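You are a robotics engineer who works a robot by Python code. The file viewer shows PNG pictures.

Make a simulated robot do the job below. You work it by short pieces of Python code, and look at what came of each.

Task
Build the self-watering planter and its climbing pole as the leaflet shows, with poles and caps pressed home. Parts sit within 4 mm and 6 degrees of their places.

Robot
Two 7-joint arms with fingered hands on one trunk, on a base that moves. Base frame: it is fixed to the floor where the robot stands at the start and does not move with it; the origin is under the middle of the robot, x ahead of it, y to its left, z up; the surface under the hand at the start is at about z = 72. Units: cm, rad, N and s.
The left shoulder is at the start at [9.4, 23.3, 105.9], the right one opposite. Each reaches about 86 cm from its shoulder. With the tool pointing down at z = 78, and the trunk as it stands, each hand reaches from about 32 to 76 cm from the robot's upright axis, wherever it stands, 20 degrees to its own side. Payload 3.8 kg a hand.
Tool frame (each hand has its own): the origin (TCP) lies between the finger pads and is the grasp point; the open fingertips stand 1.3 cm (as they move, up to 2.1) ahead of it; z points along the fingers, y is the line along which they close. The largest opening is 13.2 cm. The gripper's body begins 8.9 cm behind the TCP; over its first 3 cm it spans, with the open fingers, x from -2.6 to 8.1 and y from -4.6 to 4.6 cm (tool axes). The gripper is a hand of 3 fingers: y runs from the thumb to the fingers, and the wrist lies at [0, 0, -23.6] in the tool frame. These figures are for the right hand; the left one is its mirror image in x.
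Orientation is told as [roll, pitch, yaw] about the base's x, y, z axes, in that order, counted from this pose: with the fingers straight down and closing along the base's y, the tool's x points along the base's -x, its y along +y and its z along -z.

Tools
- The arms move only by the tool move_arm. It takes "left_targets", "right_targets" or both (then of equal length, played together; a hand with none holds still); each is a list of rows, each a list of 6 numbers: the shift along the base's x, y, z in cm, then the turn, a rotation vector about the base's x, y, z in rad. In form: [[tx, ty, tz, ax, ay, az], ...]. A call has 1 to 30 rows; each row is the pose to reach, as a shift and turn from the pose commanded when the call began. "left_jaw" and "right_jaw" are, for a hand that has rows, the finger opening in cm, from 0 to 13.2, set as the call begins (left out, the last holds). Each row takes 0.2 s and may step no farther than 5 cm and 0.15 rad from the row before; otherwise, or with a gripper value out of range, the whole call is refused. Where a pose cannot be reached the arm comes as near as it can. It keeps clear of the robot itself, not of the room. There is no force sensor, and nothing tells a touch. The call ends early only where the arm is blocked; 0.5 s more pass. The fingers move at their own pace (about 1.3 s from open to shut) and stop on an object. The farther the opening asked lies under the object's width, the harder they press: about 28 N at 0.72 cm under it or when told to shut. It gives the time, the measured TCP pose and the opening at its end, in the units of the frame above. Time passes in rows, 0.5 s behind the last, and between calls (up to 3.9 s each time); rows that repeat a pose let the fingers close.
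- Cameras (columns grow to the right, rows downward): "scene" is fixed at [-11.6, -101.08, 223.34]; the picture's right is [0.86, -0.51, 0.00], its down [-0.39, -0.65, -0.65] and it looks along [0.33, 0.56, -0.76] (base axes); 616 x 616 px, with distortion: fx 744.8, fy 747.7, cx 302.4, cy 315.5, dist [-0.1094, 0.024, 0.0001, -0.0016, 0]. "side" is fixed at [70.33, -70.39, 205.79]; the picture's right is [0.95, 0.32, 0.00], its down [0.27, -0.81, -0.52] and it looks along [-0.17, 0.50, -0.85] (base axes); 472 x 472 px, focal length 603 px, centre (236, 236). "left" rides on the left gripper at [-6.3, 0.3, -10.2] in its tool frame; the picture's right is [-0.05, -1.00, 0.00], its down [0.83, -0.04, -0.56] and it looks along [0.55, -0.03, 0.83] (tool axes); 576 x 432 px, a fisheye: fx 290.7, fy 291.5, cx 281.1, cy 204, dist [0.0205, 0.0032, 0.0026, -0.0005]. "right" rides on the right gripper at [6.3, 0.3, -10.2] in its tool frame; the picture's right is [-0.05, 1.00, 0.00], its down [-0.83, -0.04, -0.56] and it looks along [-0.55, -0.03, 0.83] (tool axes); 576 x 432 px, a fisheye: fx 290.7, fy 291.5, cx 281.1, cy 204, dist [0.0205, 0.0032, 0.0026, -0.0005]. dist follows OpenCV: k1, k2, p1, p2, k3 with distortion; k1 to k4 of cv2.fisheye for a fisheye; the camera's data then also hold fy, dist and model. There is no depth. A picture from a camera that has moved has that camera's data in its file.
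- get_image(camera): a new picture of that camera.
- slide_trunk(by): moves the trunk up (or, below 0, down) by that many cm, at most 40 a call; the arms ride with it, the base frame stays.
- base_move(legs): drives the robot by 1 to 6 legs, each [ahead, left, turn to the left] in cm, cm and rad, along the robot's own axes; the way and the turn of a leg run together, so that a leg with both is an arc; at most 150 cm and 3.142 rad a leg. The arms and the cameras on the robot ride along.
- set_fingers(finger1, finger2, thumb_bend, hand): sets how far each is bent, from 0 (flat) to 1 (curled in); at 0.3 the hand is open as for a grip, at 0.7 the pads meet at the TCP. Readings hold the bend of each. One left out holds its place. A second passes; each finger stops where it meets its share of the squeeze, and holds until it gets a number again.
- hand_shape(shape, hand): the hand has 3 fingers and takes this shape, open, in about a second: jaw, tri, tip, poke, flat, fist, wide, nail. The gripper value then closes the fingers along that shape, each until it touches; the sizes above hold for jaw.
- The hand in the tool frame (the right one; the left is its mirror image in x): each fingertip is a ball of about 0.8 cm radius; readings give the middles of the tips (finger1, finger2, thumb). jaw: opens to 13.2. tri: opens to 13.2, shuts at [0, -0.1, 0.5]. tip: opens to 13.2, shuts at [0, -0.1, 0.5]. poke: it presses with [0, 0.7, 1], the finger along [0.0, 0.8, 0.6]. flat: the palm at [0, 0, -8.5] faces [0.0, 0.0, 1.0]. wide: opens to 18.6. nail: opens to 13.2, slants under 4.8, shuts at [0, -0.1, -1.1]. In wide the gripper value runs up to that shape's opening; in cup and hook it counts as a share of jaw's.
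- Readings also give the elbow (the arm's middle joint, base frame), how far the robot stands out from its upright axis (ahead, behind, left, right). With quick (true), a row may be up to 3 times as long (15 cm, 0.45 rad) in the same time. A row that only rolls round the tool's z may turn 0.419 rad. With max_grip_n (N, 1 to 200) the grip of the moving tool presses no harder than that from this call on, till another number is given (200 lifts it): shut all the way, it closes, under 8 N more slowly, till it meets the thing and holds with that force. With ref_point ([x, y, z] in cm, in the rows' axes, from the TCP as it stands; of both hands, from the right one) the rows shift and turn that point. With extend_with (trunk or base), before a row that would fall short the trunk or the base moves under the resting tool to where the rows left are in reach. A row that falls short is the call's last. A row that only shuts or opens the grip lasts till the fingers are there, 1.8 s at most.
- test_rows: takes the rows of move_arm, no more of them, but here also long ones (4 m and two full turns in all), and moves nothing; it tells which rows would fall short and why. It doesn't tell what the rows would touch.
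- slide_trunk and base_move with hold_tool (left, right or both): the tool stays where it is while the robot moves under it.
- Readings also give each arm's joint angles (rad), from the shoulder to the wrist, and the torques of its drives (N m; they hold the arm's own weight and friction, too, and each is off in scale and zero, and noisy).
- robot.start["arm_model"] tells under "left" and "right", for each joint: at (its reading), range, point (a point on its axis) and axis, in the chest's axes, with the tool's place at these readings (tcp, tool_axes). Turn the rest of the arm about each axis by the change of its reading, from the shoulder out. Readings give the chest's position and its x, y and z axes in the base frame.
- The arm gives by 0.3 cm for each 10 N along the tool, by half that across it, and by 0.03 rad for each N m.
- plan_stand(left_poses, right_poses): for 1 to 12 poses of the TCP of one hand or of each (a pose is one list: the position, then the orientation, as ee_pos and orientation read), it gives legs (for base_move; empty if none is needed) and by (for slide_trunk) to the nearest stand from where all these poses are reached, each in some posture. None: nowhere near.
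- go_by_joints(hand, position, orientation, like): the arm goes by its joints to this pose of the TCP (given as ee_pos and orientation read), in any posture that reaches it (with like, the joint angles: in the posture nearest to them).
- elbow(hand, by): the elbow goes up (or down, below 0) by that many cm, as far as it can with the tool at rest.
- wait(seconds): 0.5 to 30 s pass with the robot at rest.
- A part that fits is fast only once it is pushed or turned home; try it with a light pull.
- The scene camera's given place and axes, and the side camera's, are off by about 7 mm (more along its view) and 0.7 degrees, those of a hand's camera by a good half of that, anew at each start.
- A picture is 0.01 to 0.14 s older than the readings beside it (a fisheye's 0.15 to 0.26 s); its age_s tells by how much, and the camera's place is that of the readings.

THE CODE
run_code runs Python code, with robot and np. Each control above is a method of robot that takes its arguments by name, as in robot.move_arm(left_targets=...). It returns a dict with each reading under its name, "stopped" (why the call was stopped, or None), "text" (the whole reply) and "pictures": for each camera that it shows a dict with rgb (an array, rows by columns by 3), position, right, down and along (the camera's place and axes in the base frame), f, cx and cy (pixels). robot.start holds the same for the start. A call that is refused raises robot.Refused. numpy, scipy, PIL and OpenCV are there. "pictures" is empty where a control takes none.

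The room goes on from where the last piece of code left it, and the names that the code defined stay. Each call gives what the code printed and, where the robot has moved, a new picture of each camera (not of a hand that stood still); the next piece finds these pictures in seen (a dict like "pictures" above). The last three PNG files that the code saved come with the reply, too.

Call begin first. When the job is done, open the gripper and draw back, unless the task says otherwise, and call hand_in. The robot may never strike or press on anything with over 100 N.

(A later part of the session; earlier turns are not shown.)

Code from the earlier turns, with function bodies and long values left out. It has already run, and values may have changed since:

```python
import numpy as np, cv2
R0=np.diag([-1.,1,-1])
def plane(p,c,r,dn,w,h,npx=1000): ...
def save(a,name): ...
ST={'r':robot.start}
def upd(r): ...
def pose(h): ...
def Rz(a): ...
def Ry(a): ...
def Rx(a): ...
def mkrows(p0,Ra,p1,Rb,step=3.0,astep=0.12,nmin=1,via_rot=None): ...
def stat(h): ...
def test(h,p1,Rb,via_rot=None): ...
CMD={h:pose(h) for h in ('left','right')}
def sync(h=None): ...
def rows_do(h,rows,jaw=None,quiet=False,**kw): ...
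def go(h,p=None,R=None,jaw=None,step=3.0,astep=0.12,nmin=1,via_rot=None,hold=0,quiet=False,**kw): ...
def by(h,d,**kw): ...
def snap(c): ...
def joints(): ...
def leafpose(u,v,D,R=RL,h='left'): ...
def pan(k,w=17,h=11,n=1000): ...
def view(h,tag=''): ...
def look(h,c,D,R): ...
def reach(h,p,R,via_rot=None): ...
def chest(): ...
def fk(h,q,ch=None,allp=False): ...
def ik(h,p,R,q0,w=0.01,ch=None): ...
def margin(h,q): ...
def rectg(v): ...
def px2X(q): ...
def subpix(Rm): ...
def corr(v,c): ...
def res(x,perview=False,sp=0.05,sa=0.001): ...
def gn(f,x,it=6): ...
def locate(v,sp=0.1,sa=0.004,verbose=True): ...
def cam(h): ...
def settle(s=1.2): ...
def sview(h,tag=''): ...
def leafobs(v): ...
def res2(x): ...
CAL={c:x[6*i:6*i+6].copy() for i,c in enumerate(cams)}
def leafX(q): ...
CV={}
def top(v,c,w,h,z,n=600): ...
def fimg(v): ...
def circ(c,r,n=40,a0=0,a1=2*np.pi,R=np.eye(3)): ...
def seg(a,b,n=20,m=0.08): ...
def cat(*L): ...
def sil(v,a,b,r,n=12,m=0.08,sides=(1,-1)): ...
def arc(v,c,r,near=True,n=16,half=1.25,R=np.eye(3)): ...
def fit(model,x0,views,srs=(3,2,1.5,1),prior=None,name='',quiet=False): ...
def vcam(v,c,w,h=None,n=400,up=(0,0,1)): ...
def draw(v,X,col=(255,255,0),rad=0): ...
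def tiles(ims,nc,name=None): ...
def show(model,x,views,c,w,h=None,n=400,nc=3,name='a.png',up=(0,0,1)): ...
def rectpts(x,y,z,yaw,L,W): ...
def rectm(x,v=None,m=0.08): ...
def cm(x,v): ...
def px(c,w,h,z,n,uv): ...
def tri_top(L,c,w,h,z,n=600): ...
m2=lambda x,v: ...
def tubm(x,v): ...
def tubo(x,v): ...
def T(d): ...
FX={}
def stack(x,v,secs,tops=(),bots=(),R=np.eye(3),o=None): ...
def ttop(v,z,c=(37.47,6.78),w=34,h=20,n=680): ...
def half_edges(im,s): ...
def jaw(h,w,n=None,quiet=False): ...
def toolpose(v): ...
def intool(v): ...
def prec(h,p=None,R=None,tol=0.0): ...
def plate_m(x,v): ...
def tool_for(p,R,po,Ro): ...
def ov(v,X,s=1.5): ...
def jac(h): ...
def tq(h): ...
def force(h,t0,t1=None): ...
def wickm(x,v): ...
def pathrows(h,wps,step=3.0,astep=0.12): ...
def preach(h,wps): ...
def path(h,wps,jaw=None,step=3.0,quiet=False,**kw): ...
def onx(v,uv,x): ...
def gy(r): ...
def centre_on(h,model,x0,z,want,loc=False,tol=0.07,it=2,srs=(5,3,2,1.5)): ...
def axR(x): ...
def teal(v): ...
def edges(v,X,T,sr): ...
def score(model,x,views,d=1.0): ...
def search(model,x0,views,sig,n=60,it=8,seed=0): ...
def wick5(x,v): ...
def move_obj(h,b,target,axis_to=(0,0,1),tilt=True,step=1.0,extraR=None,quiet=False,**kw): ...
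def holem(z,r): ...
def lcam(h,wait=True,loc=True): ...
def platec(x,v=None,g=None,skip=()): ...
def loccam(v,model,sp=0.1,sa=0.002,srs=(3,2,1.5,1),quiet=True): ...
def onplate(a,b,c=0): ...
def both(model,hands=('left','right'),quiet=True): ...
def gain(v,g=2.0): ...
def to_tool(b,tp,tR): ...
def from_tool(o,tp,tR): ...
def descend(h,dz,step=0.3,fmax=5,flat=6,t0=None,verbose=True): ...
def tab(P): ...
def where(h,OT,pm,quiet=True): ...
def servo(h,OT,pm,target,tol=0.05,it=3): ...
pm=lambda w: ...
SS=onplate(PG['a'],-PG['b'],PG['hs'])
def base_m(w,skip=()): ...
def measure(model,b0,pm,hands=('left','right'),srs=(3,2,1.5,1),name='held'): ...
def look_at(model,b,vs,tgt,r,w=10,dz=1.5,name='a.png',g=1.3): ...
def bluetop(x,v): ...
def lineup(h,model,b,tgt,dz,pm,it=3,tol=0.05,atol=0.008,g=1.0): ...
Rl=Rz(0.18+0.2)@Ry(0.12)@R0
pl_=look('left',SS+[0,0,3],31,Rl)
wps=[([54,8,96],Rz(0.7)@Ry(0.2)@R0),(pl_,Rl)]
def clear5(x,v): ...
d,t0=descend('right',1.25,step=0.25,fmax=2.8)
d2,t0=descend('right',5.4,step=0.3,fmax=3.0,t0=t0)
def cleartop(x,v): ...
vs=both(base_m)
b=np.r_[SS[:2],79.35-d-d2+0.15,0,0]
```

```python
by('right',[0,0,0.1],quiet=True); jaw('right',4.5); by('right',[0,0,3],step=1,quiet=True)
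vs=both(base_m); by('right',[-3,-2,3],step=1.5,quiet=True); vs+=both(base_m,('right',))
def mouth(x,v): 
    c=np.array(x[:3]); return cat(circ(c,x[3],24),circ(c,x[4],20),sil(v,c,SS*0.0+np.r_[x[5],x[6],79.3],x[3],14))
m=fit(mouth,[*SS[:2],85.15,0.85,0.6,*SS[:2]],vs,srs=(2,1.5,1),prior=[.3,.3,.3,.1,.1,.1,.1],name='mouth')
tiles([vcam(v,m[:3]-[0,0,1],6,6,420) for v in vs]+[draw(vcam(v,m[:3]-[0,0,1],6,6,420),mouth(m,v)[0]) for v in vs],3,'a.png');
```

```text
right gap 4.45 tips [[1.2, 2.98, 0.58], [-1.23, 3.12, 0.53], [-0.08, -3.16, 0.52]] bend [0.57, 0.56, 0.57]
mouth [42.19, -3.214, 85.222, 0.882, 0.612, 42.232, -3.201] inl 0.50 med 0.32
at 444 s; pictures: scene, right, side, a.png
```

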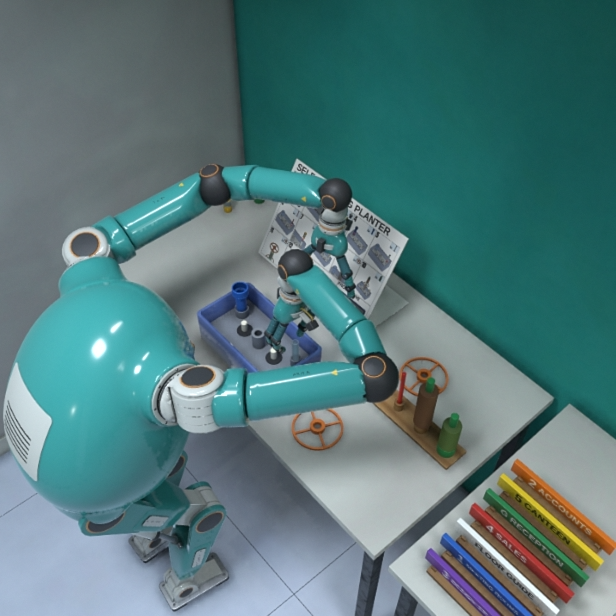

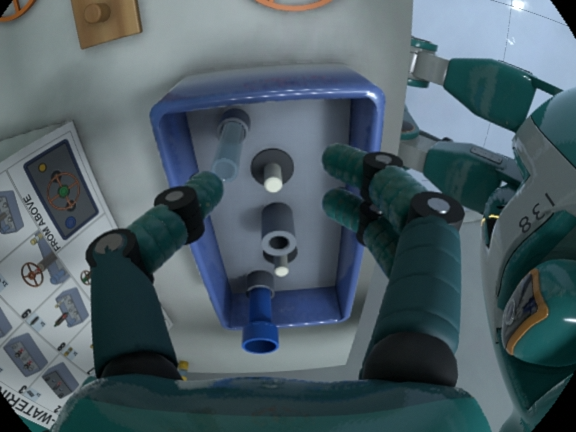

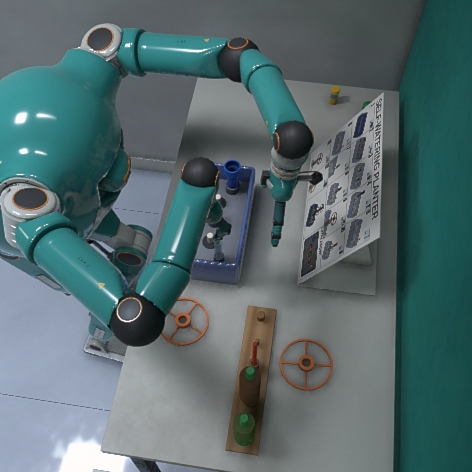

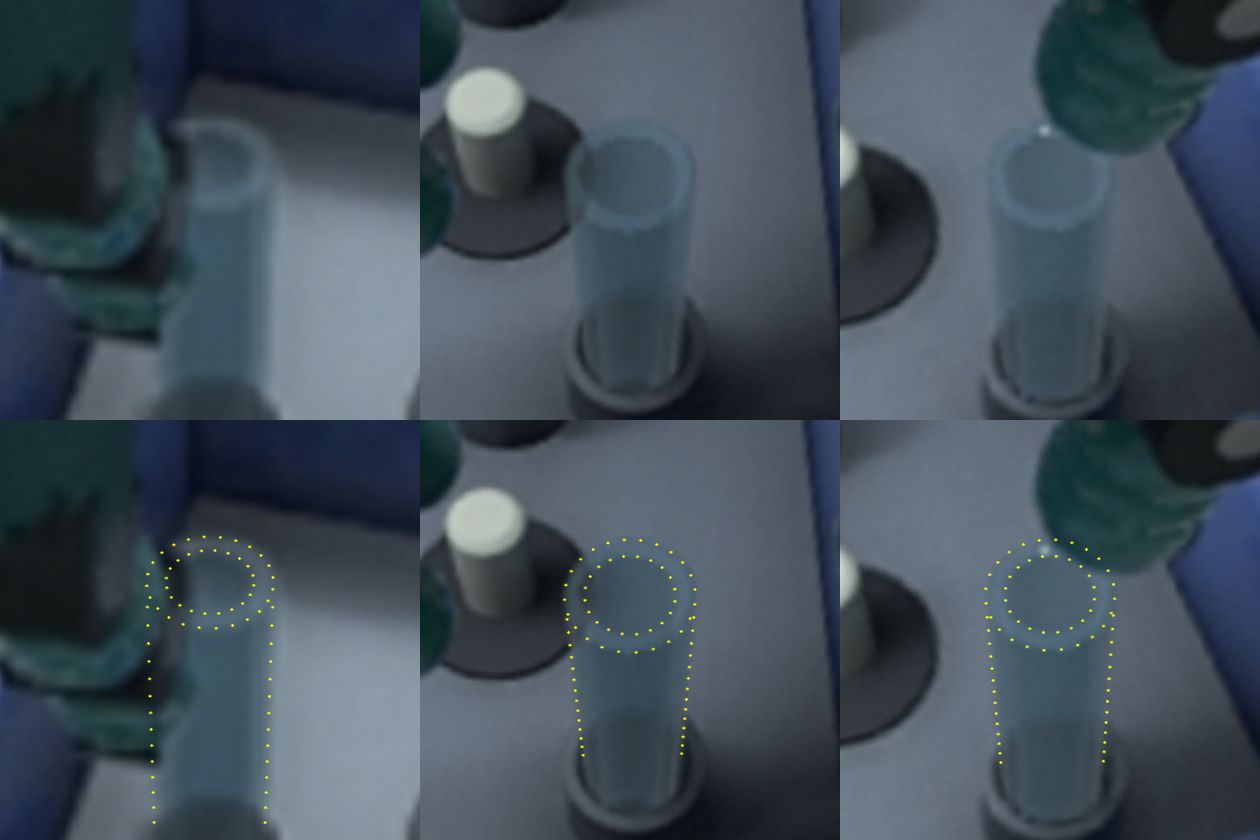

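```python
MO=m.copy()
def Rs(psi,pitch=np.pi/2): return Rz(psi)@Ry(-pitch)@Rz(np.pi)@R0
RD=np.array([*FX['red'][:2],85.0]); psi=0.15; fwd=Rz(psi)[:,0]
wps=[([42,-12,97],Rz(2.4)@R0),([48,-24,99],Rz(psi+np.pi-0.02)@R0),([50,-26,96],Rs(psi,0.8)),(RD-fwd*8+[0,0,3],Rs(psi)),(RD-fwd*6,),(RD-fwd*0.45,)]
print(preach('right',wps))
wps2=wps+[(RD-fwd*0.45+[0,0,13],)]
q=np.array(ST['r']['right_joint angles'])
for w in wps2+[([50,-12,99],Rs(0.9)),([42.2,-3.6,99],Rs(1.5)),([42.2,-3.6,87],Rs(1.5))]:
    if len(w)>1: Rk=w[1]
    q,e=ik('right',np.array(w[0],float),Rk,q); print(np.round(w[0],1),q,round(e,2),fk('right',q,allp=True)[2][[3,5]].round(0).tolist())
```

```text
NOT REACHED 16 right hand would fall short: row 11, 12, 13, 14, 15, 16 (row 11: joint 4 at its end (1 is at the shoulder); short by 2.7 cm and 0.297 rad; another posture of the arm reaches the last pose; with extend_with the robot looks for a place from which the rows are in reach)
False
[ 42 -12  97] [ 1.93  1.26 -0.95  2.16 -1.24  1.78  0.68] 0.0 [[37.0, -41.0, 113.0], [42.0, -12.0, 121.0]]
[ 48 -24  99] [ 1.79  1.54 -0.86  1.96 -1.27  1.84 -0.66] 0.0 [[31.0, -47.0, 114.0], [48.0, -24.0, 123.0]]
[ 50 -26  96] [ 0.63  2.57 -0.35  2.51 -2.31  0.4   0.2 ] 0.1 [[15.0, -42.0, 132.0], [33.0, -29.0, 113.0]]
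[ 50.4 -26.   88. ] [ 0.03  0.28  0.24  2.46 -2.86  0.47 -1.47] 0.0 [[-0.0, -34.0, 77.0], [27.0, -30.0, 88.0]]
[ 52.4 -25.7  85. ] [ 0.07  0.26  0.21  2.34 -2.86  0.38 -1.52] 0.0 [[1.0, -33.0, 76.0], [29.0, -29.0, 85.0]]
[ 57.9 -24.8  85. ] [ 0.25  0.26  0.22  2.21 -2.86  0.43 -1.55] 0.0 [[7.0, -32.0, 75.0], [35.0, -28.0, 85.0]]
[ 57.9 -24.8  98. ] [ 0.48  0.38  0.34  2.45 -2.85  0.93 -1.41] 0.0 [[15.0, -34.0, 76.0], [35.0, -28.0, 98.0]]
[ 50 -12  99] [ 0.47  0.51  0.37  2.42 -1.84  0.95 -1.93] 0.0 [[16.0, -38.0, 78.0], [35.0, -31.0, 99.0]]
[42.2 -3.6 99. ] [ 0.63  0.48  0.25  2.27 -1.36  1.23 -2.21] 0.0 [[21.0, -35.0, 78.0], [41.0, -27.0, 99.0]]
[42.2 -3.6 87. ] [ 0.44  0.35  0.18  2.08 -1.36  1.29 -2.63] 0.0 [[14.0, -33.0, 75.0], [41.0, -27.0, 87.0]]
at 444 s; pictures: scene, side
```

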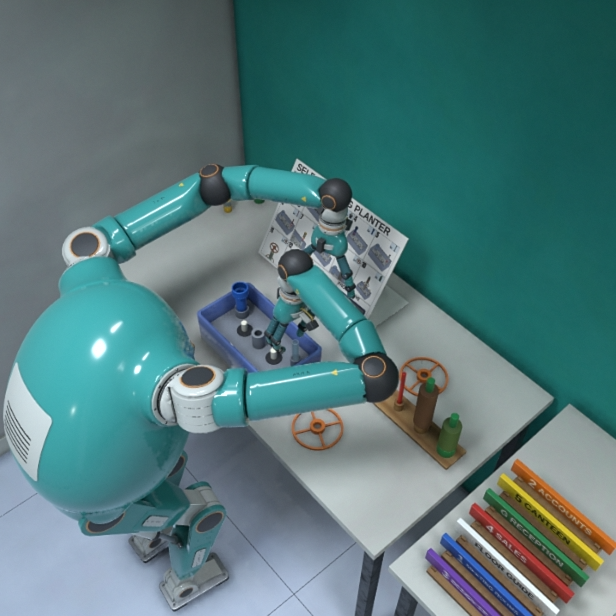

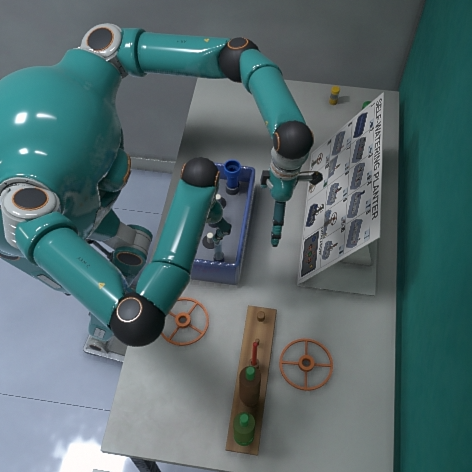

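```python
go('left',[50,14,98],Rz(0.9)@Ry(0.12)@R0,quiet=True)
path('right',[([42,-12,95],Rz(2.4)@R0)],quiet=True)
r=upd(robot.slide_trunk(by=10)); sync(); stat('left'); stat('right')
wps=[([50,-24,103],Rz(psi+np.pi-0.02)@R0),([54,-25,100],Rs(psi,0.8)),(RD-fwd*6+[0,0,10],Rs(psi)),(RD-fwd*6,),(RD-fwd*0.45,)]
print(preach('right',wps))
wps2=wps+[(RD-fwd*0.45+[0,0,13],),([50,-12,99],Rs(0.9)),([42.2,-3.6,99],Rs(1.5)),([42.2,-3.6,87],)]
q=np.array(ST['r']['right_joint angles'])
for w in wps2:
    if len(w)>1: Rk=w[1]
    q,e=ik('right',np.array(w[0],float),Rk,q); print(np.round(w[0],1),q,round(e,2),fk('right',q,allp=True)[2][[3,5]].round(0).tolist())
```

```text
left pos [50.1, 13.86, 107.75] ori [0.005, 0.125, 0.901] gap 13.22 q [1.785, 0.737, -1.126, 1.293, -1.351, 1.775, 0.197] elb [30.46, 35.69, 124.37] t 448.7
right pos [42.07, -12.13, 104.68] ori [0.005, -0.004, 2.4] gap 4.45 q [1.513, 1.072, -0.906, 1.988, -1.408, 1.819, 0.557] elb [33.83, -39.66, 120.7] t 448.7
True
[ 50 -24 103] [ 1.38  1.27 -0.88  1.75 -1.49  1.78 -0.78] 0.0 [[30.0, -45.0, 120.0], [50.0, -24.0, 127.0]]
[ 54 -25 100] [ 0.91  1.55 -0.75  2.27 -2.29  1.07 -0.42] 0.0 [[21.0, -52.0, 119.0], [37.0, -28.0, 116.0]]
[ 52.4 -25.7  95. ] [-0.06  0.25  0.12  2.19 -2.86  0.4  -1.56] 0.0 [[1.0, -33.0, 86.0], [29.0, -29.0, 95.0]]
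[ 52.4 -25.7  85. ] [-0.1   0.26  0.02  1.9  -2.86  0.05 -1.59] 0.0 [[-1.0, -33.0, 86.0], [29.0, -29.0, 85.0]]
[ 57.9 -24.8  85. ] [ 0.07  0.25  0.03  1.75 -2.86  0.07 -1.6 ] 0.0 [[5.0, -32.0, 86.0], [35.0, -28.0, 85.0]]
[ 57.9 -24.8  98. ] [ 0.14  0.24  0.15  2.11 -2.86  0.52 -1.57] 0.0 [[7.0, -32.0, 86.0], [35.0, -28.0, 98.0]]
[ 50 -12  99] [ 0.16  0.32  0.18  2.09 -1.71  0.87 -2.43] 0.0 [[8.0, -34.0, 87.0], [35.0, -31.0, 99.0]]
[42.2 -3.6 99. ] [ 0.31  0.36  0.07  1.93 -1.35  1.26 -2.63] 0.0 [[14.0, -34.0, 87.0], [41.0, -27.0, 99.0]]
[42.2 -3.6 87. ] [ 0.25  0.21  0.1   1.63 -1.39  1.39 -3.  ] 0.0 [[11.0, -30.0, 86.0], [41.0, -27.0, 87.0]]
at 449 s; pictures: scene, right, left, side
```

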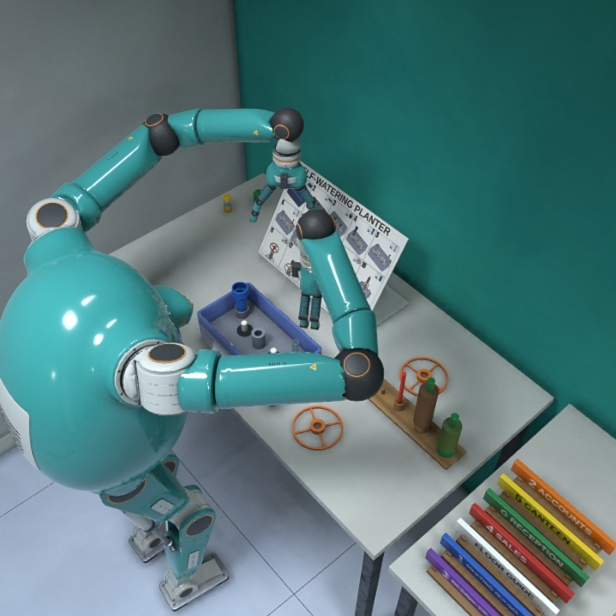

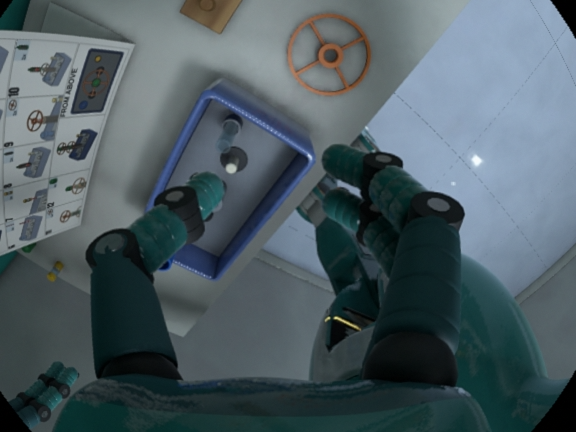

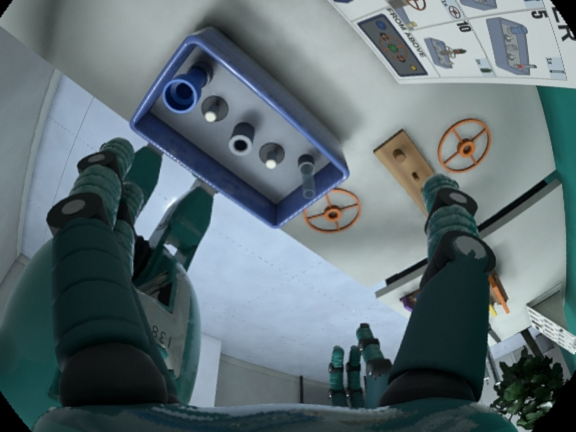

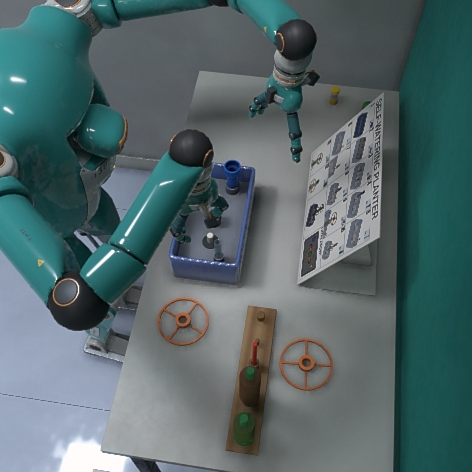

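```python
def preach(h,wps,step=4,astep=0.3):
    rows=pathrows(h,wps,step,astep)
    while len(rows)>30: step*=1.3; astep*=1.2; rows=pathrows(h,wps,step,astep)
    t=robot.test_rows(**{h+'_targets':[[float(a) for a in r] for r in rows]})['text'].split('\n')[0]
    if 'every row' not in t: print('NOT REACHED',len(rows),t)
    return 'every row' in t
for ps in (1.5,1.2,1.0):
    print(ps,preach('right',wps+[(RD-fwd*0.45+[0,0,13],),([50,-12,99],Rs(ps*0.6)),([42.2,-3.6,99],Rs(ps)),([42.2,-3.6,87],)]))
path('right',wps[:3]); joints()
```

```text
1.5 True
1.2 True
1.0 True
right at [ 52.3  -25.56  95.24] err [-0.09  0.11  0.24] aerr [ 0.2 -0.   0.4] gap 4.45 t 454.4
left [1.787, 0.735, -1.126, 1.292, -1.351, 1.775, 0.197] elb [30.45, 35.94, 124.4]
right [-0.044, 0.192, 0.159, 2.185, -2.73, 0.422, -1.721] elb [0.89, -31.06, 85.76]
at 454 s; pictures: scene, right, left, side
```

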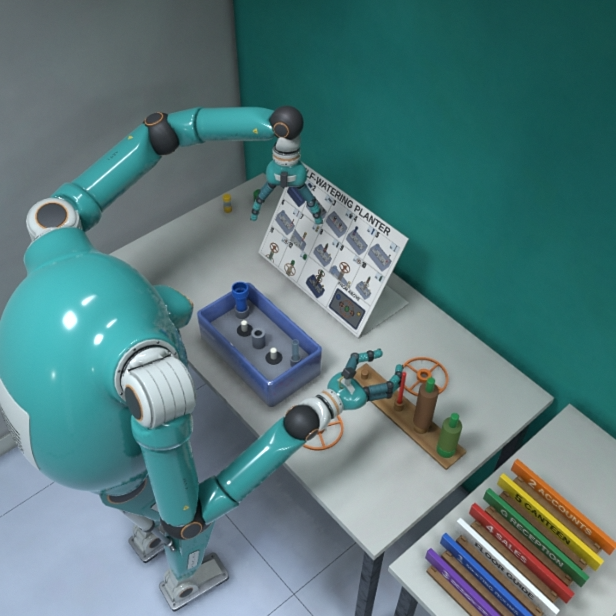

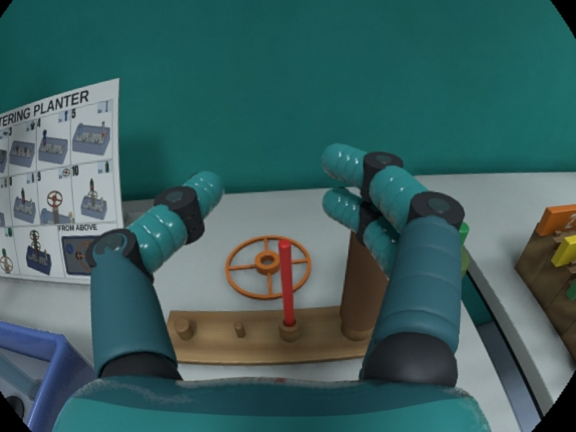

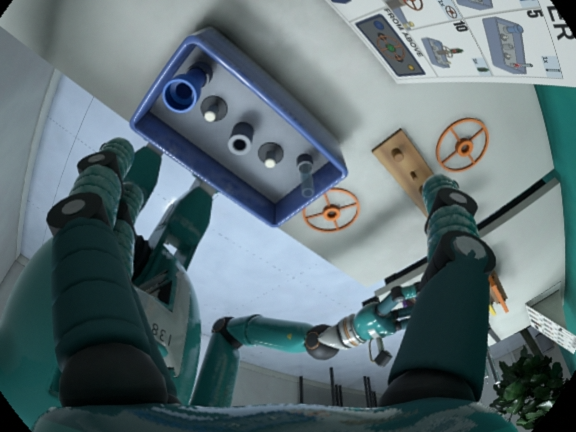

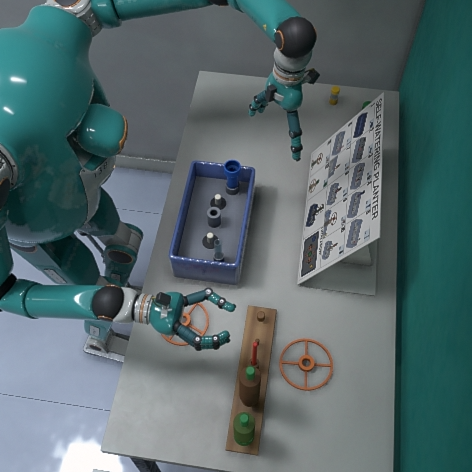

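```python
va=lcam('right')
go('right',RD-fwd*5+[0,0,-0.1],jaw=3.2,step=1.5); joints()
vb=lcam('right')
Rl=Rz(1.75)@Ry(0.1)@R0; pl_=look('left',RD,33,Rl); print(pl_)
if reach('left',pl_,Rl): go('left',pl_,Rl)
vc=lcam('left')
def rod6(x,v): return stack(x,v,[(2.5,8,x[5]),(8,13.4,x[5])],[(x[6],x[5])],[],R=axR(x),o=np.array([x[0],x[1],73.2]))
x=fit(rod6,[*RD[:2],0,0,0,0.44,13.5],[va,vb,vc,CV[24],CV[26],CV[25]],srs=(3,2,1.5,1),name='rod'); RODX=x.copy()
tiles([draw(vcam(v,RD-[0,0,3],16,16,450),rod6(x,v)[0]) for v in (va,vb,vc)],3,'a.png');
```

```text
right at [ 53.29 -25.39  85.21] err [-0.09  0.13  0.31] aerr [ 0.2 -0.   0.4] gap 3.22 t 457.4
left [1.787, 0.735, -1.126, 1.292, -1.351, 1.775, 0.197] elb [30.45, 35.94, 124.4]
right [-0.065, 0.237, 0.04, 1.869, -2.482, 0.07, -1.983] elb [0.33, -31.95, 86.36]
[ 55.24 -11.61 100.92]
NOT REACHED [ 55.2 -11.6 100.9] left hand would fall short: row 4 (row 4: the arm is stretched; short by 1.9 cm and 0.052 rad; the last pose is in reach with the trunk moved by -5.0 cm; with extend_with the robot looks for a place from which the rows are in reach)
rod [58.296, -24.847, 0.0, 0.0, -0.002, 0.47, 13.758] inl 0.58 med 0.24
at 460 s; pictures: scene, right, side, a.png
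```

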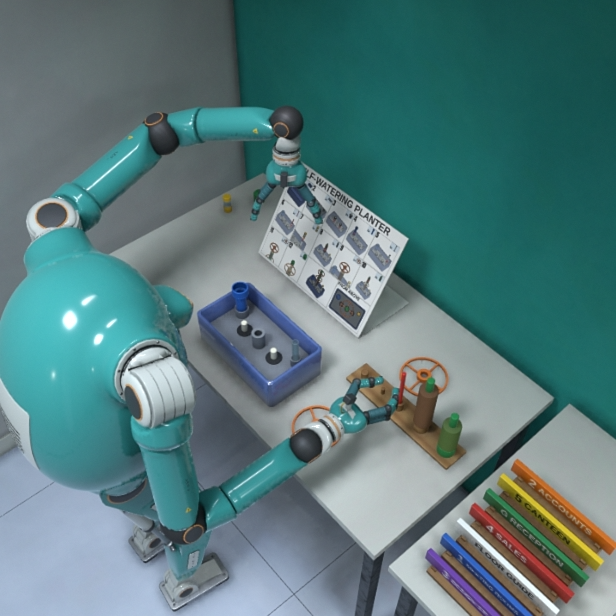

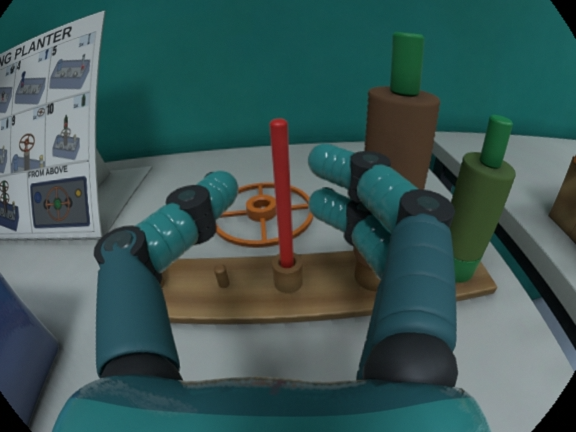

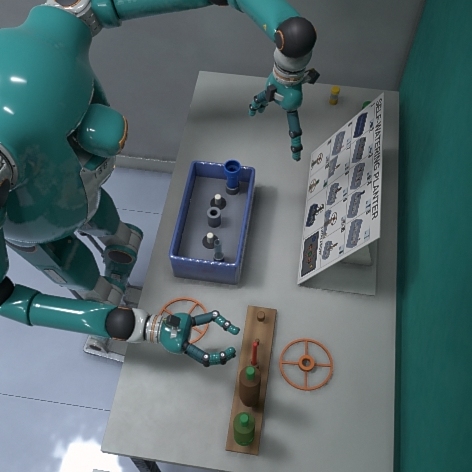

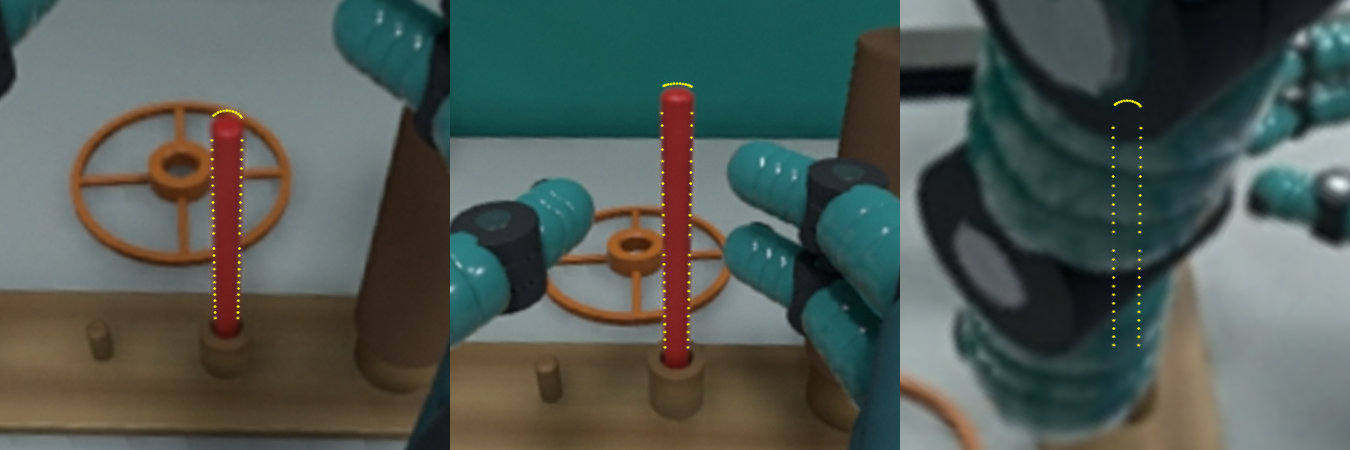

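```python
RD=np.array([58.31,-24.81,85.0]); jaw('right',2.6)
tp,tR=toolpose(vb); print(tp,CMD['right'][0])
go('right',RD-fwd*0.47+[0.05,-0.1,-0.3],step=0.8)
def rodv(x,v): return stack(x,v,[(2.5,8,0.46),(8,13.3,0.46)],[(13.55,0.42)],[],R=axR(x),o=np.array(x[:3]))
def cupm(v): return stack([*RD[:2]],v,[(73.4,75.0,1.0)],[],[(73.2,1.0)])
for k in range(3):
    v=lcam('right'); tp,tR=toolpose(v); w=fit(lambda x,v:rodv([x[0],x[1],73.2,0,0],v),RD[:2],[v],srs=(4,3,2,1.5),prior=[.15,.15],quiet=True)
    o=(np.r_[w,tp[2]]-tp)@tR; o2=(np.r_[RD[:2],tp[2]]-tp)@tR; print('rod',w,'in tool',o,o2,'tool z',tp[2])
    d=tR@np.array([0,o[1]+0.03,(o[2]+o2[2])/2-0.47]); d[2]=0
    if np.linalg.norm(d)<0.08 or k==2: break
    by('right',d*0.8,quiet=True)
tiles([draw(vcam(v,RD-[0,0,1],10,10,450),rodv([*w,73.2,0,0],v)[0]),vcam(corr(snap('side'),CAL['side']),RD,20,20,450)],2,'a.png');
```

```text
right gap 2.57 tips [[1.12, 2.1, 0.43], [-1.24, 2.1, 0.53], [-0.05, -2.28, 0.43]] bend [0.62, 0.62, 0.63]
[ 53.15 -25.26  85.15] [ 53.38 -25.52  84.9 ]
right at [ 57.86 -24.83  84.94] err [-0.04  0.15  0.24] aerr [ 0.2 -0.   0.3] gap 2.63 t 462.3
rod [ 57.46 -25.03] in tool [ 0.    0.28 -0.28] [-0.    0.2   0.59] tool z 84.977486705254
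rod [ 57.46 -25.06] in tool [ 0.    0.   -0.06] [-0.   -0.11  0.82] tool z 84.9603701472427
rod [ 57.48 -25.07] in tool [-0.   -0.07  0.06] [-0.   -0.2   0.91] tool z 85.01306640309562
at 467 s; pictures: scene, right, side, a.png
```

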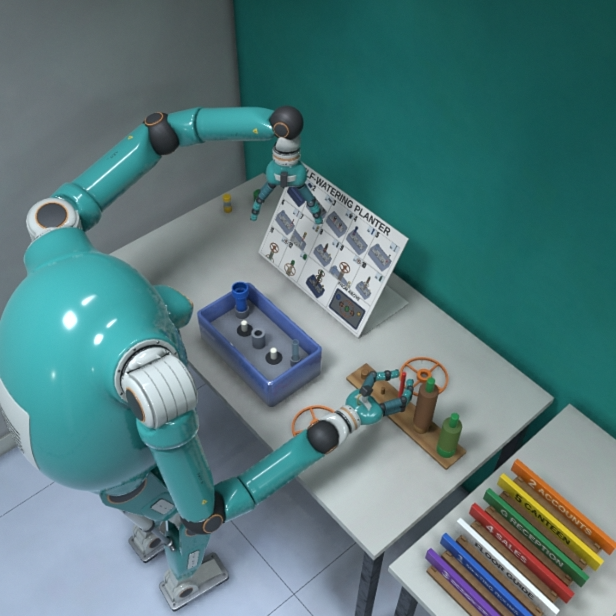

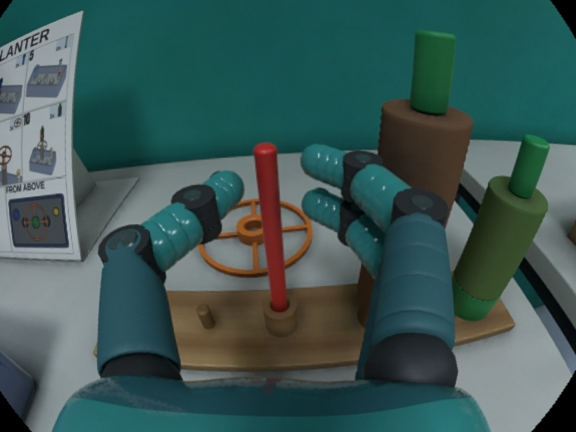

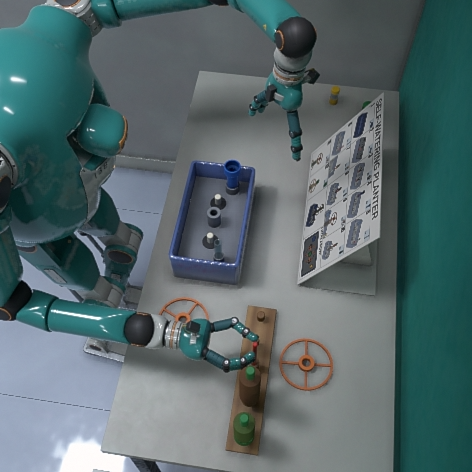

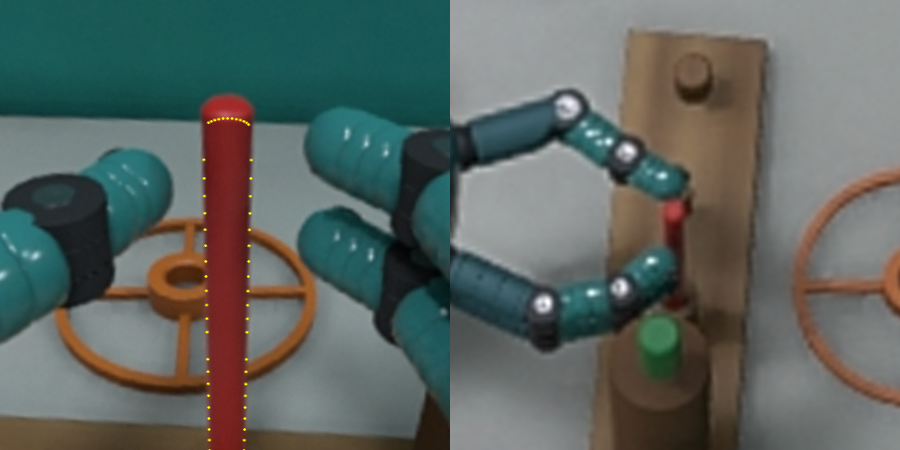

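```python
def rodf(x,v): return stack(x,v,[(2.5,8,x[2]),(8,13.2,x[2])],[(13.52,x[2]*0.85)],[],o=np.array([x[0],x[1],73.2]))
for k in range(3):
    v=lcam('right'); tp,tR=toolpose(v); w=fit(rodf,[*RD[:2],0.47],[v],srs=(4,3,2,1.5),prior=[.15,.15,.1],quiet=True)
    o=(np.r_[w[:2],tp[2]]-tp)@tR; o2=(np.r_[RD[:2],tp[2]]-tp)@tR; print('rod',w,'in tool',o,o2,'tool z',tp[2])
    d=tR@np.array([0,o[1]+0.05,(o[2]+o2[2])/2-0.47]); d[2]=0
    if np.linalg.norm(d)<0.08 or k==2: break
    by('right',d*0.9,quiet=True)
tiles([draw(vcam(v,RD-[0,0,1],10,10,450),rodf(w,v)[0]),vcam(corr(snap('side'),CAL['side']),RD,14,14,450)],2,'a.png');
```

```text
rod [ 58.32 -24.87   0.48] in tool [-0.   -0.14  0.92] [-0.   -0.2   0.92] tool z 85.00990041095235
rod [ 58.32 -24.86   0.49] in tool [-0.   -0.04  0.56] [-0.   -0.09  0.56] tool z 84.87153076257106
rod [ 58.31 -24.82   0.5 ] in tool [-0.   -0.11  0.51] [-0.   -0.12  0.51] tool z 84.85101878494996
at 471 s; pictures: scene, right, side, a.png
```

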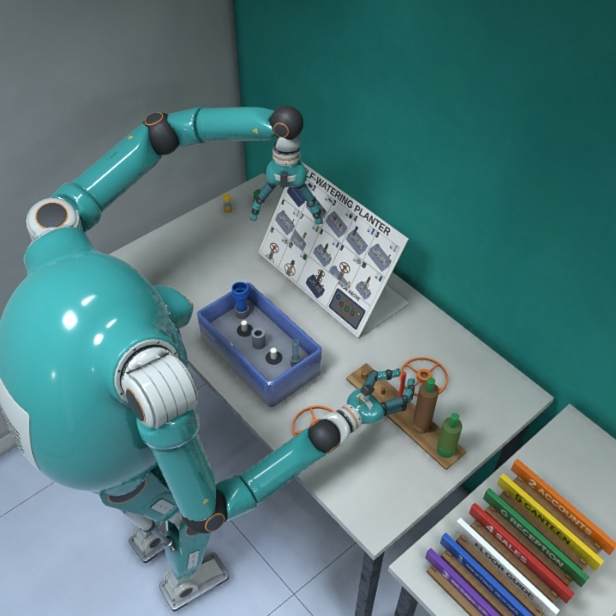

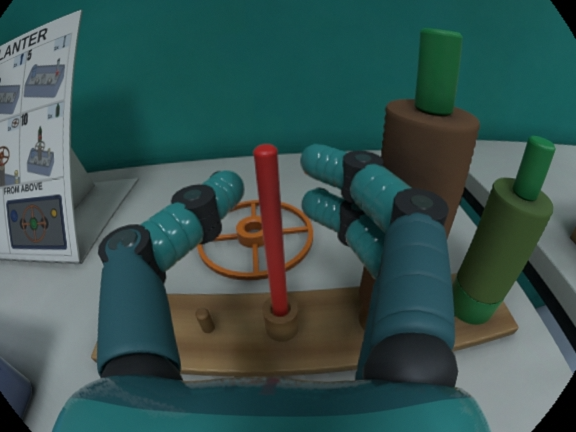

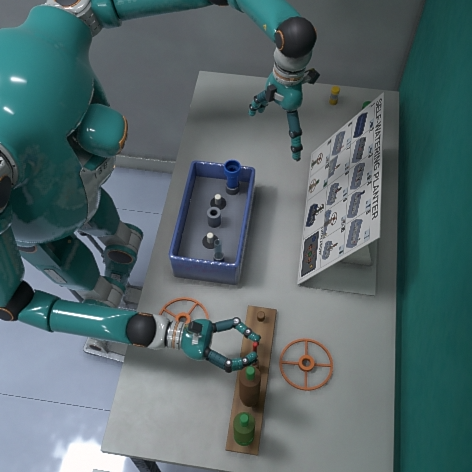

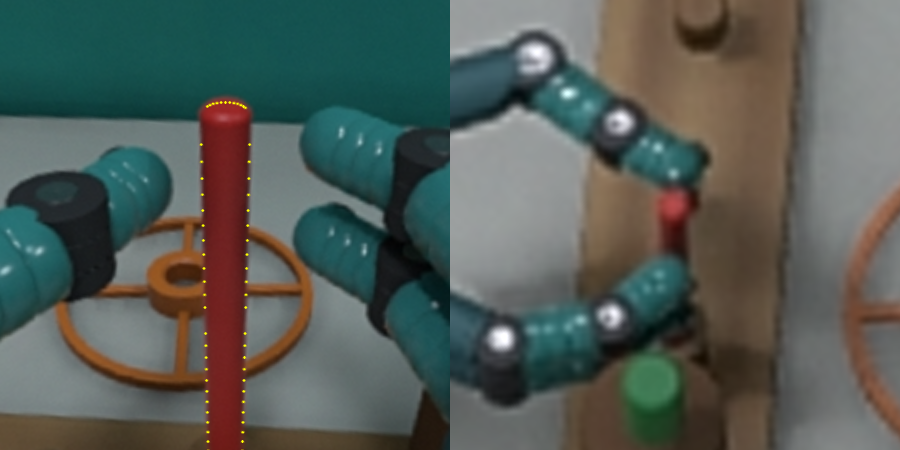

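```python
jaw('right',1.5,n=5); jaw('right',0)
def rod5(x,v,r=0.49): return stack(x,v,[(2.5,8,r),(8,13.2,r)],[(13.55,r*0.85)],[],R=axR(x),o=np.array(x[:3]))
v=lcam('right'); b=fit(rod5,[*RD[:2],73.2,0,0],[v],srs=(4,3,2,1.5),prior=[.1,.1,.02,.02,.02],name='closed')
t0=tq('right'); by('right',[0,0,1.0],step=0.3); print(force('right',t0),ST['r']['right_fingertips'])
v=lcam('right')
tiles([draw(vcam(v,RD-[0,0,3],16,16,450),rod5(b+[0,0,1,0,0],v)[0]),vcam(corr(snap('side'),CAL['side']),RD,14,14,450)],2,'a.png');
```

```text
right gap 1.6 tips [[1.25, 1.49, 0.38], [-1.2, 1.61, 0.51], [-0.01, -1.71, 0.42]] bend [0.66, 0.65, 0.65]
right gap 0.74 tips [[1.17, 1.1, 0.5], [-1.26, 1.09, 0.45], [-0.01, -1.24, 0.33]] bend [0.68, 0.68, 0.68]
closed [58.357, -24.903, 73.2, 0.009, -0.001] inl 0.53 med 0.21
right at [ 58.03 -25.08  85.95] err [-0.06  0.08  0.25] aerr [0.3 0.1 0.4] gap 0.7 t 475.6
[-0.62 -0.66 -0.17] [[1.24, 1.14, 0.56], [-1.26, 1.09, 0.45], [-0.01, -1.24, 0.33]]
at 477 s; pictures: scene, right, side, a.png
```

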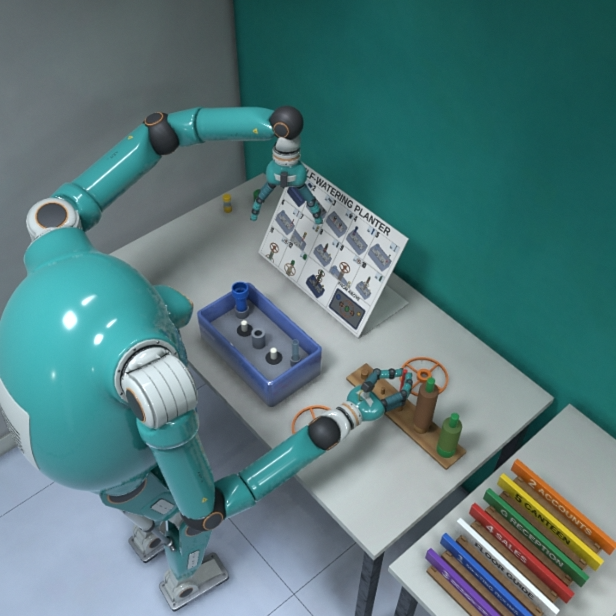

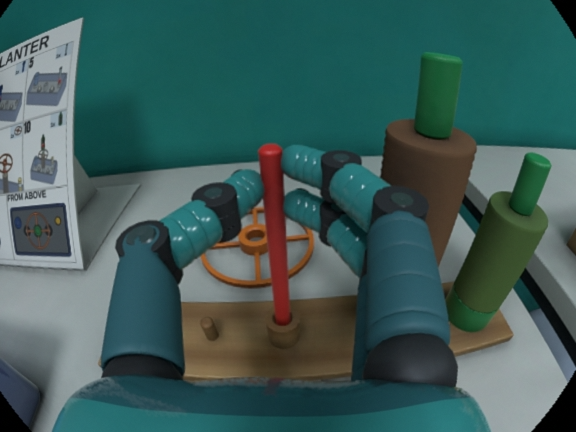

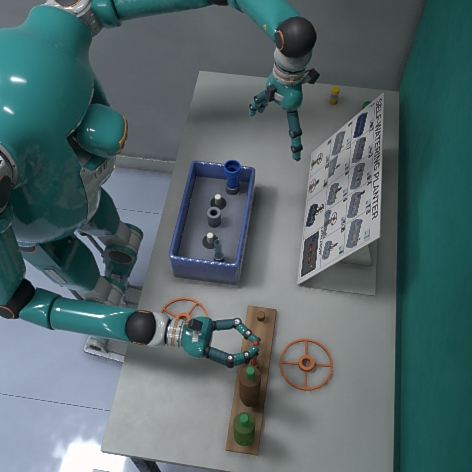

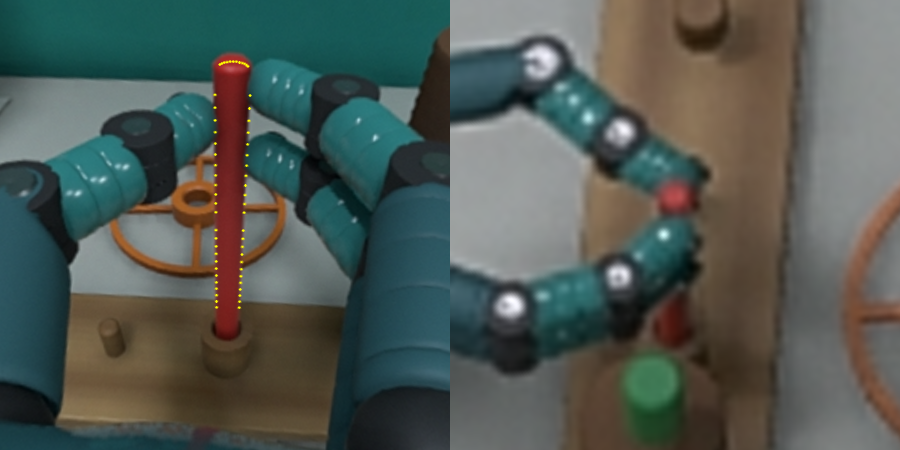

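```python
by('right',[0,0,3],step=0.5,quiet=True); v=lcam('right'); print(ST['r']['right_fingertips'])
tp,tR=toolpose(v); b=fit(rod5,[*RD[:2],77.2,0,0],[v],srs=(5,3,2,1.5),prior=[.15,.15,.15,.03,.03],name='lifted')
if np.abs(b[3:]).max()<0.08:
    OT=to_tool(b,tp,tR)
    by('right',[0,0,10.5],step=1.2,quiet=True)
    ps=1.45; f2=Rz(ps)[:,0]
    wps=[([51,-14,99.5],Rs(0.85)),(np.r_[MO[:2],99.5]-f2*0.5,Rs(ps))]
    if preach('right',wps): rows_do('right',pathrows('right',wps,1.5,0.08)); joints()
    Rl=Rz(0.35)@Ry(0.25)@R0; pl_=look('left',np.r_[MO[:2],88],27,Rl); print(pl_,reach('left',pl_,Rl))
```

```text
[[1.24, 1.14, 0.56], [-1.26, 1.09, 0.45], [-0.01, -1.24, 0.33]]
lifted [58.366, -24.901, 77.199, 0.009, 0.001] inl 0.55 med 0.19
right at [42.06 -3.71 99.6 ] err [-0.07  0.    0.1 ] aerr [ 0.3 -0.1  0.4] gap 0.69 t 486.0
left [1.789, 0.737, -1.124, 1.293, -1.351, 1.777, 0.199] elb [30.37, 35.83, 124.53]
right [0.295, 0.583, -0.098, 1.976, -1.197, 0.984, -2.679] elb [13.88, -39.93, 90.51]
[52.63  1.14 97.72] True
at 486 s; pictures: scene, right, side
```

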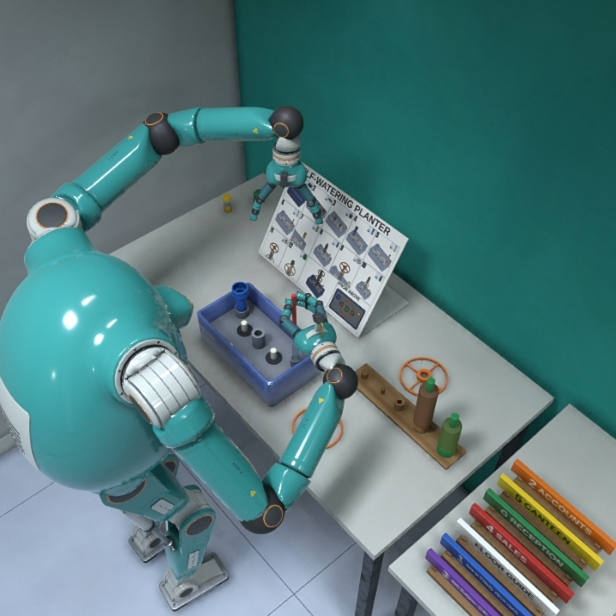

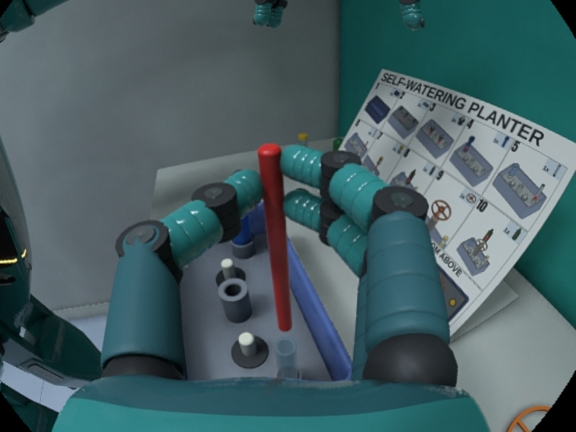

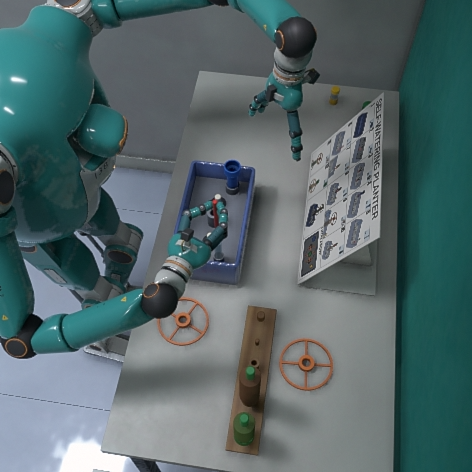

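```python
for yw,tl,Dd in ((0.45,0.4,27),(0.55,0.35,27),(0.6,0.25,28)):
    Rl=Rz(yw)@Ry(tl)@R0; pl_=look('left',np.r_[MO[:2],87],Dd,Rl); print(pl_)
    if preach('left',[([53,8,102],Rl),(pl_,)]): path('left',[([53,8,102],Rl),(pl_,)],step=2); break
def base2(w): return cat(base_m(w),mouth(MO,w))
vs=both(base2,quiet=False); b0=from_tool(OT,*toolpose(vs[1])); print(b0)
def rodb(x,v): return stack(x,v,[(0.3,6,x[5]),(6,13.2,x[5])],[(x[6],x[5]*0.85)],[(0.03,x[5]*0.9)],R=axR(x),o=np.array(x[:3]))
x=fit(rodb,[*b0,0.48,13.55],vs,srs=(4,3,2,1.5,1),prior=[.3,.3,.3,.03,.03,.05,.2],name='rod'); RR=x[5:].copy()
def rod5(x,v): return rodb(np.r_[x[:5],RR],v)
b=x[:5]; look_at(rod5,b,vs,MO[:3],0.6,w=9,dz=1.5,g=1.3); joints()
```

```text
[53.34  2.74 94.92]
NOT REACHED 6 left hand would fall short: row 6 (row 6: the arm is stretched; short by 2.8 cm and 0.0 rad; the last pose is in reach with the trunk moved by -5.0 cm; with extend_with the robot looks for a place from which the rows are in reach)
[52.34  3.61 95.54]
left at [52.14  3.58 95.93] err [-0.2  -0.03  0.39] aerr [ 0.1 -0.2  0.1] gap 13.22 t 488.2
cam shift [-0.15 -0.02 -0.  ] rot [-0.05 -0.03 -0.05] n 162 of 195
cam shift [ 0.03  0.16 -0.16] rot [ 0.15 -0.06 -0.06] n 128 of 163
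[42.11 -2.85 87.72  0.01  0.  ]
rod [42.213, -2.969, 87.871, -0.003, -0.007, 0.467, 13.536] inl 0.78 med 0.22
left [1.709, 0.284, -1.178, 0.693, -1.354, 1.723, -0.363] elb [33.18, 23.16, 117.94]
right [0.295, 0.585, -0.098, 1.976, -1.197, 0.984, -2.677] elb [13.88, -39.93, 90.51]
at 489 s; pictures: scene, left, side, a.png
```

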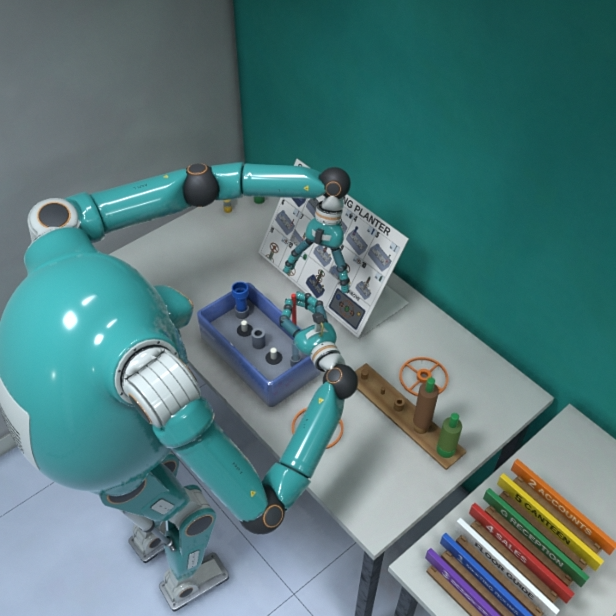

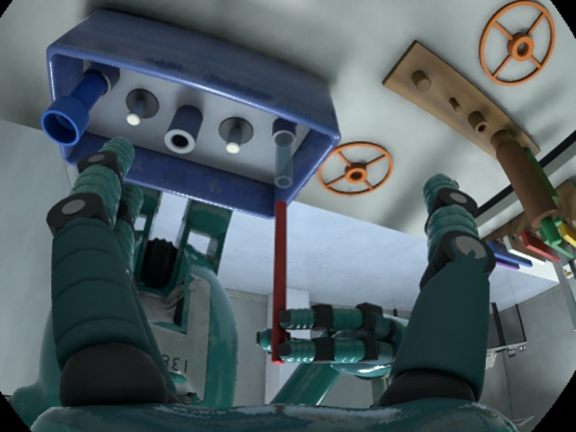

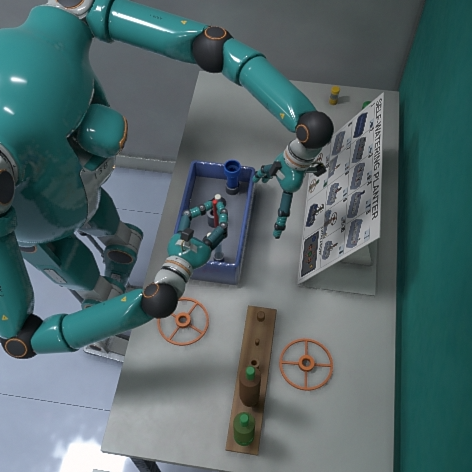

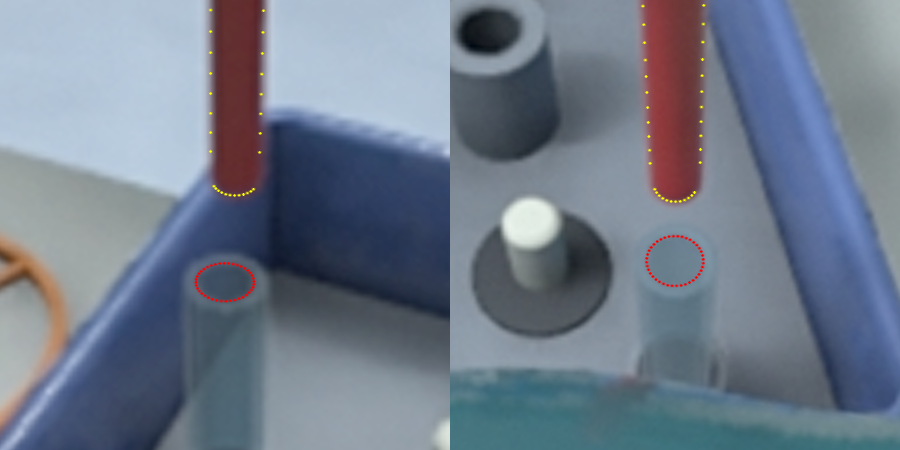

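```python
m=fit(mouth,MO,vs,srs=(1.5,1),prior=[.1,.1,.05,.02,.02,.05,.05],name='mouth'); MO[:2]=(m[:2]+MO[:2])/2
b,vs=lineup('right',rod5,b,MO[:3],0.45,base2,it=4,tol=0.045)
look_at(rod5,b,vs,MO[:3],0.6,w=5,dz=0.5,g=1.3)
```

```text
mouth [42.206, -3.202, 85.234, 0.885, 0.589, 42.204, -3.253] inl 0.70 med 0.24
held [42.243, -3.241, 85.817, 0.005, 0.001] inl 0.72 med 0.22
   off [ 0.05 -0.03  0.6 ] tilt [0.26 0.08]
held [42.199, -3.104, 85.676, 0.006, -0.001] inl 0.74 med 0.21
   off [0.   0.1  0.45] tilt [ 0.36 -0.07]
held [42.161, -3.215, 85.711, 0.004, -0.001] inl 0.74 med 0.20
   off [-0.04 -0.01  0.49] tilt [ 0.25 -0.05]
at 495 s; pictures: scene, right, side, a.png
```

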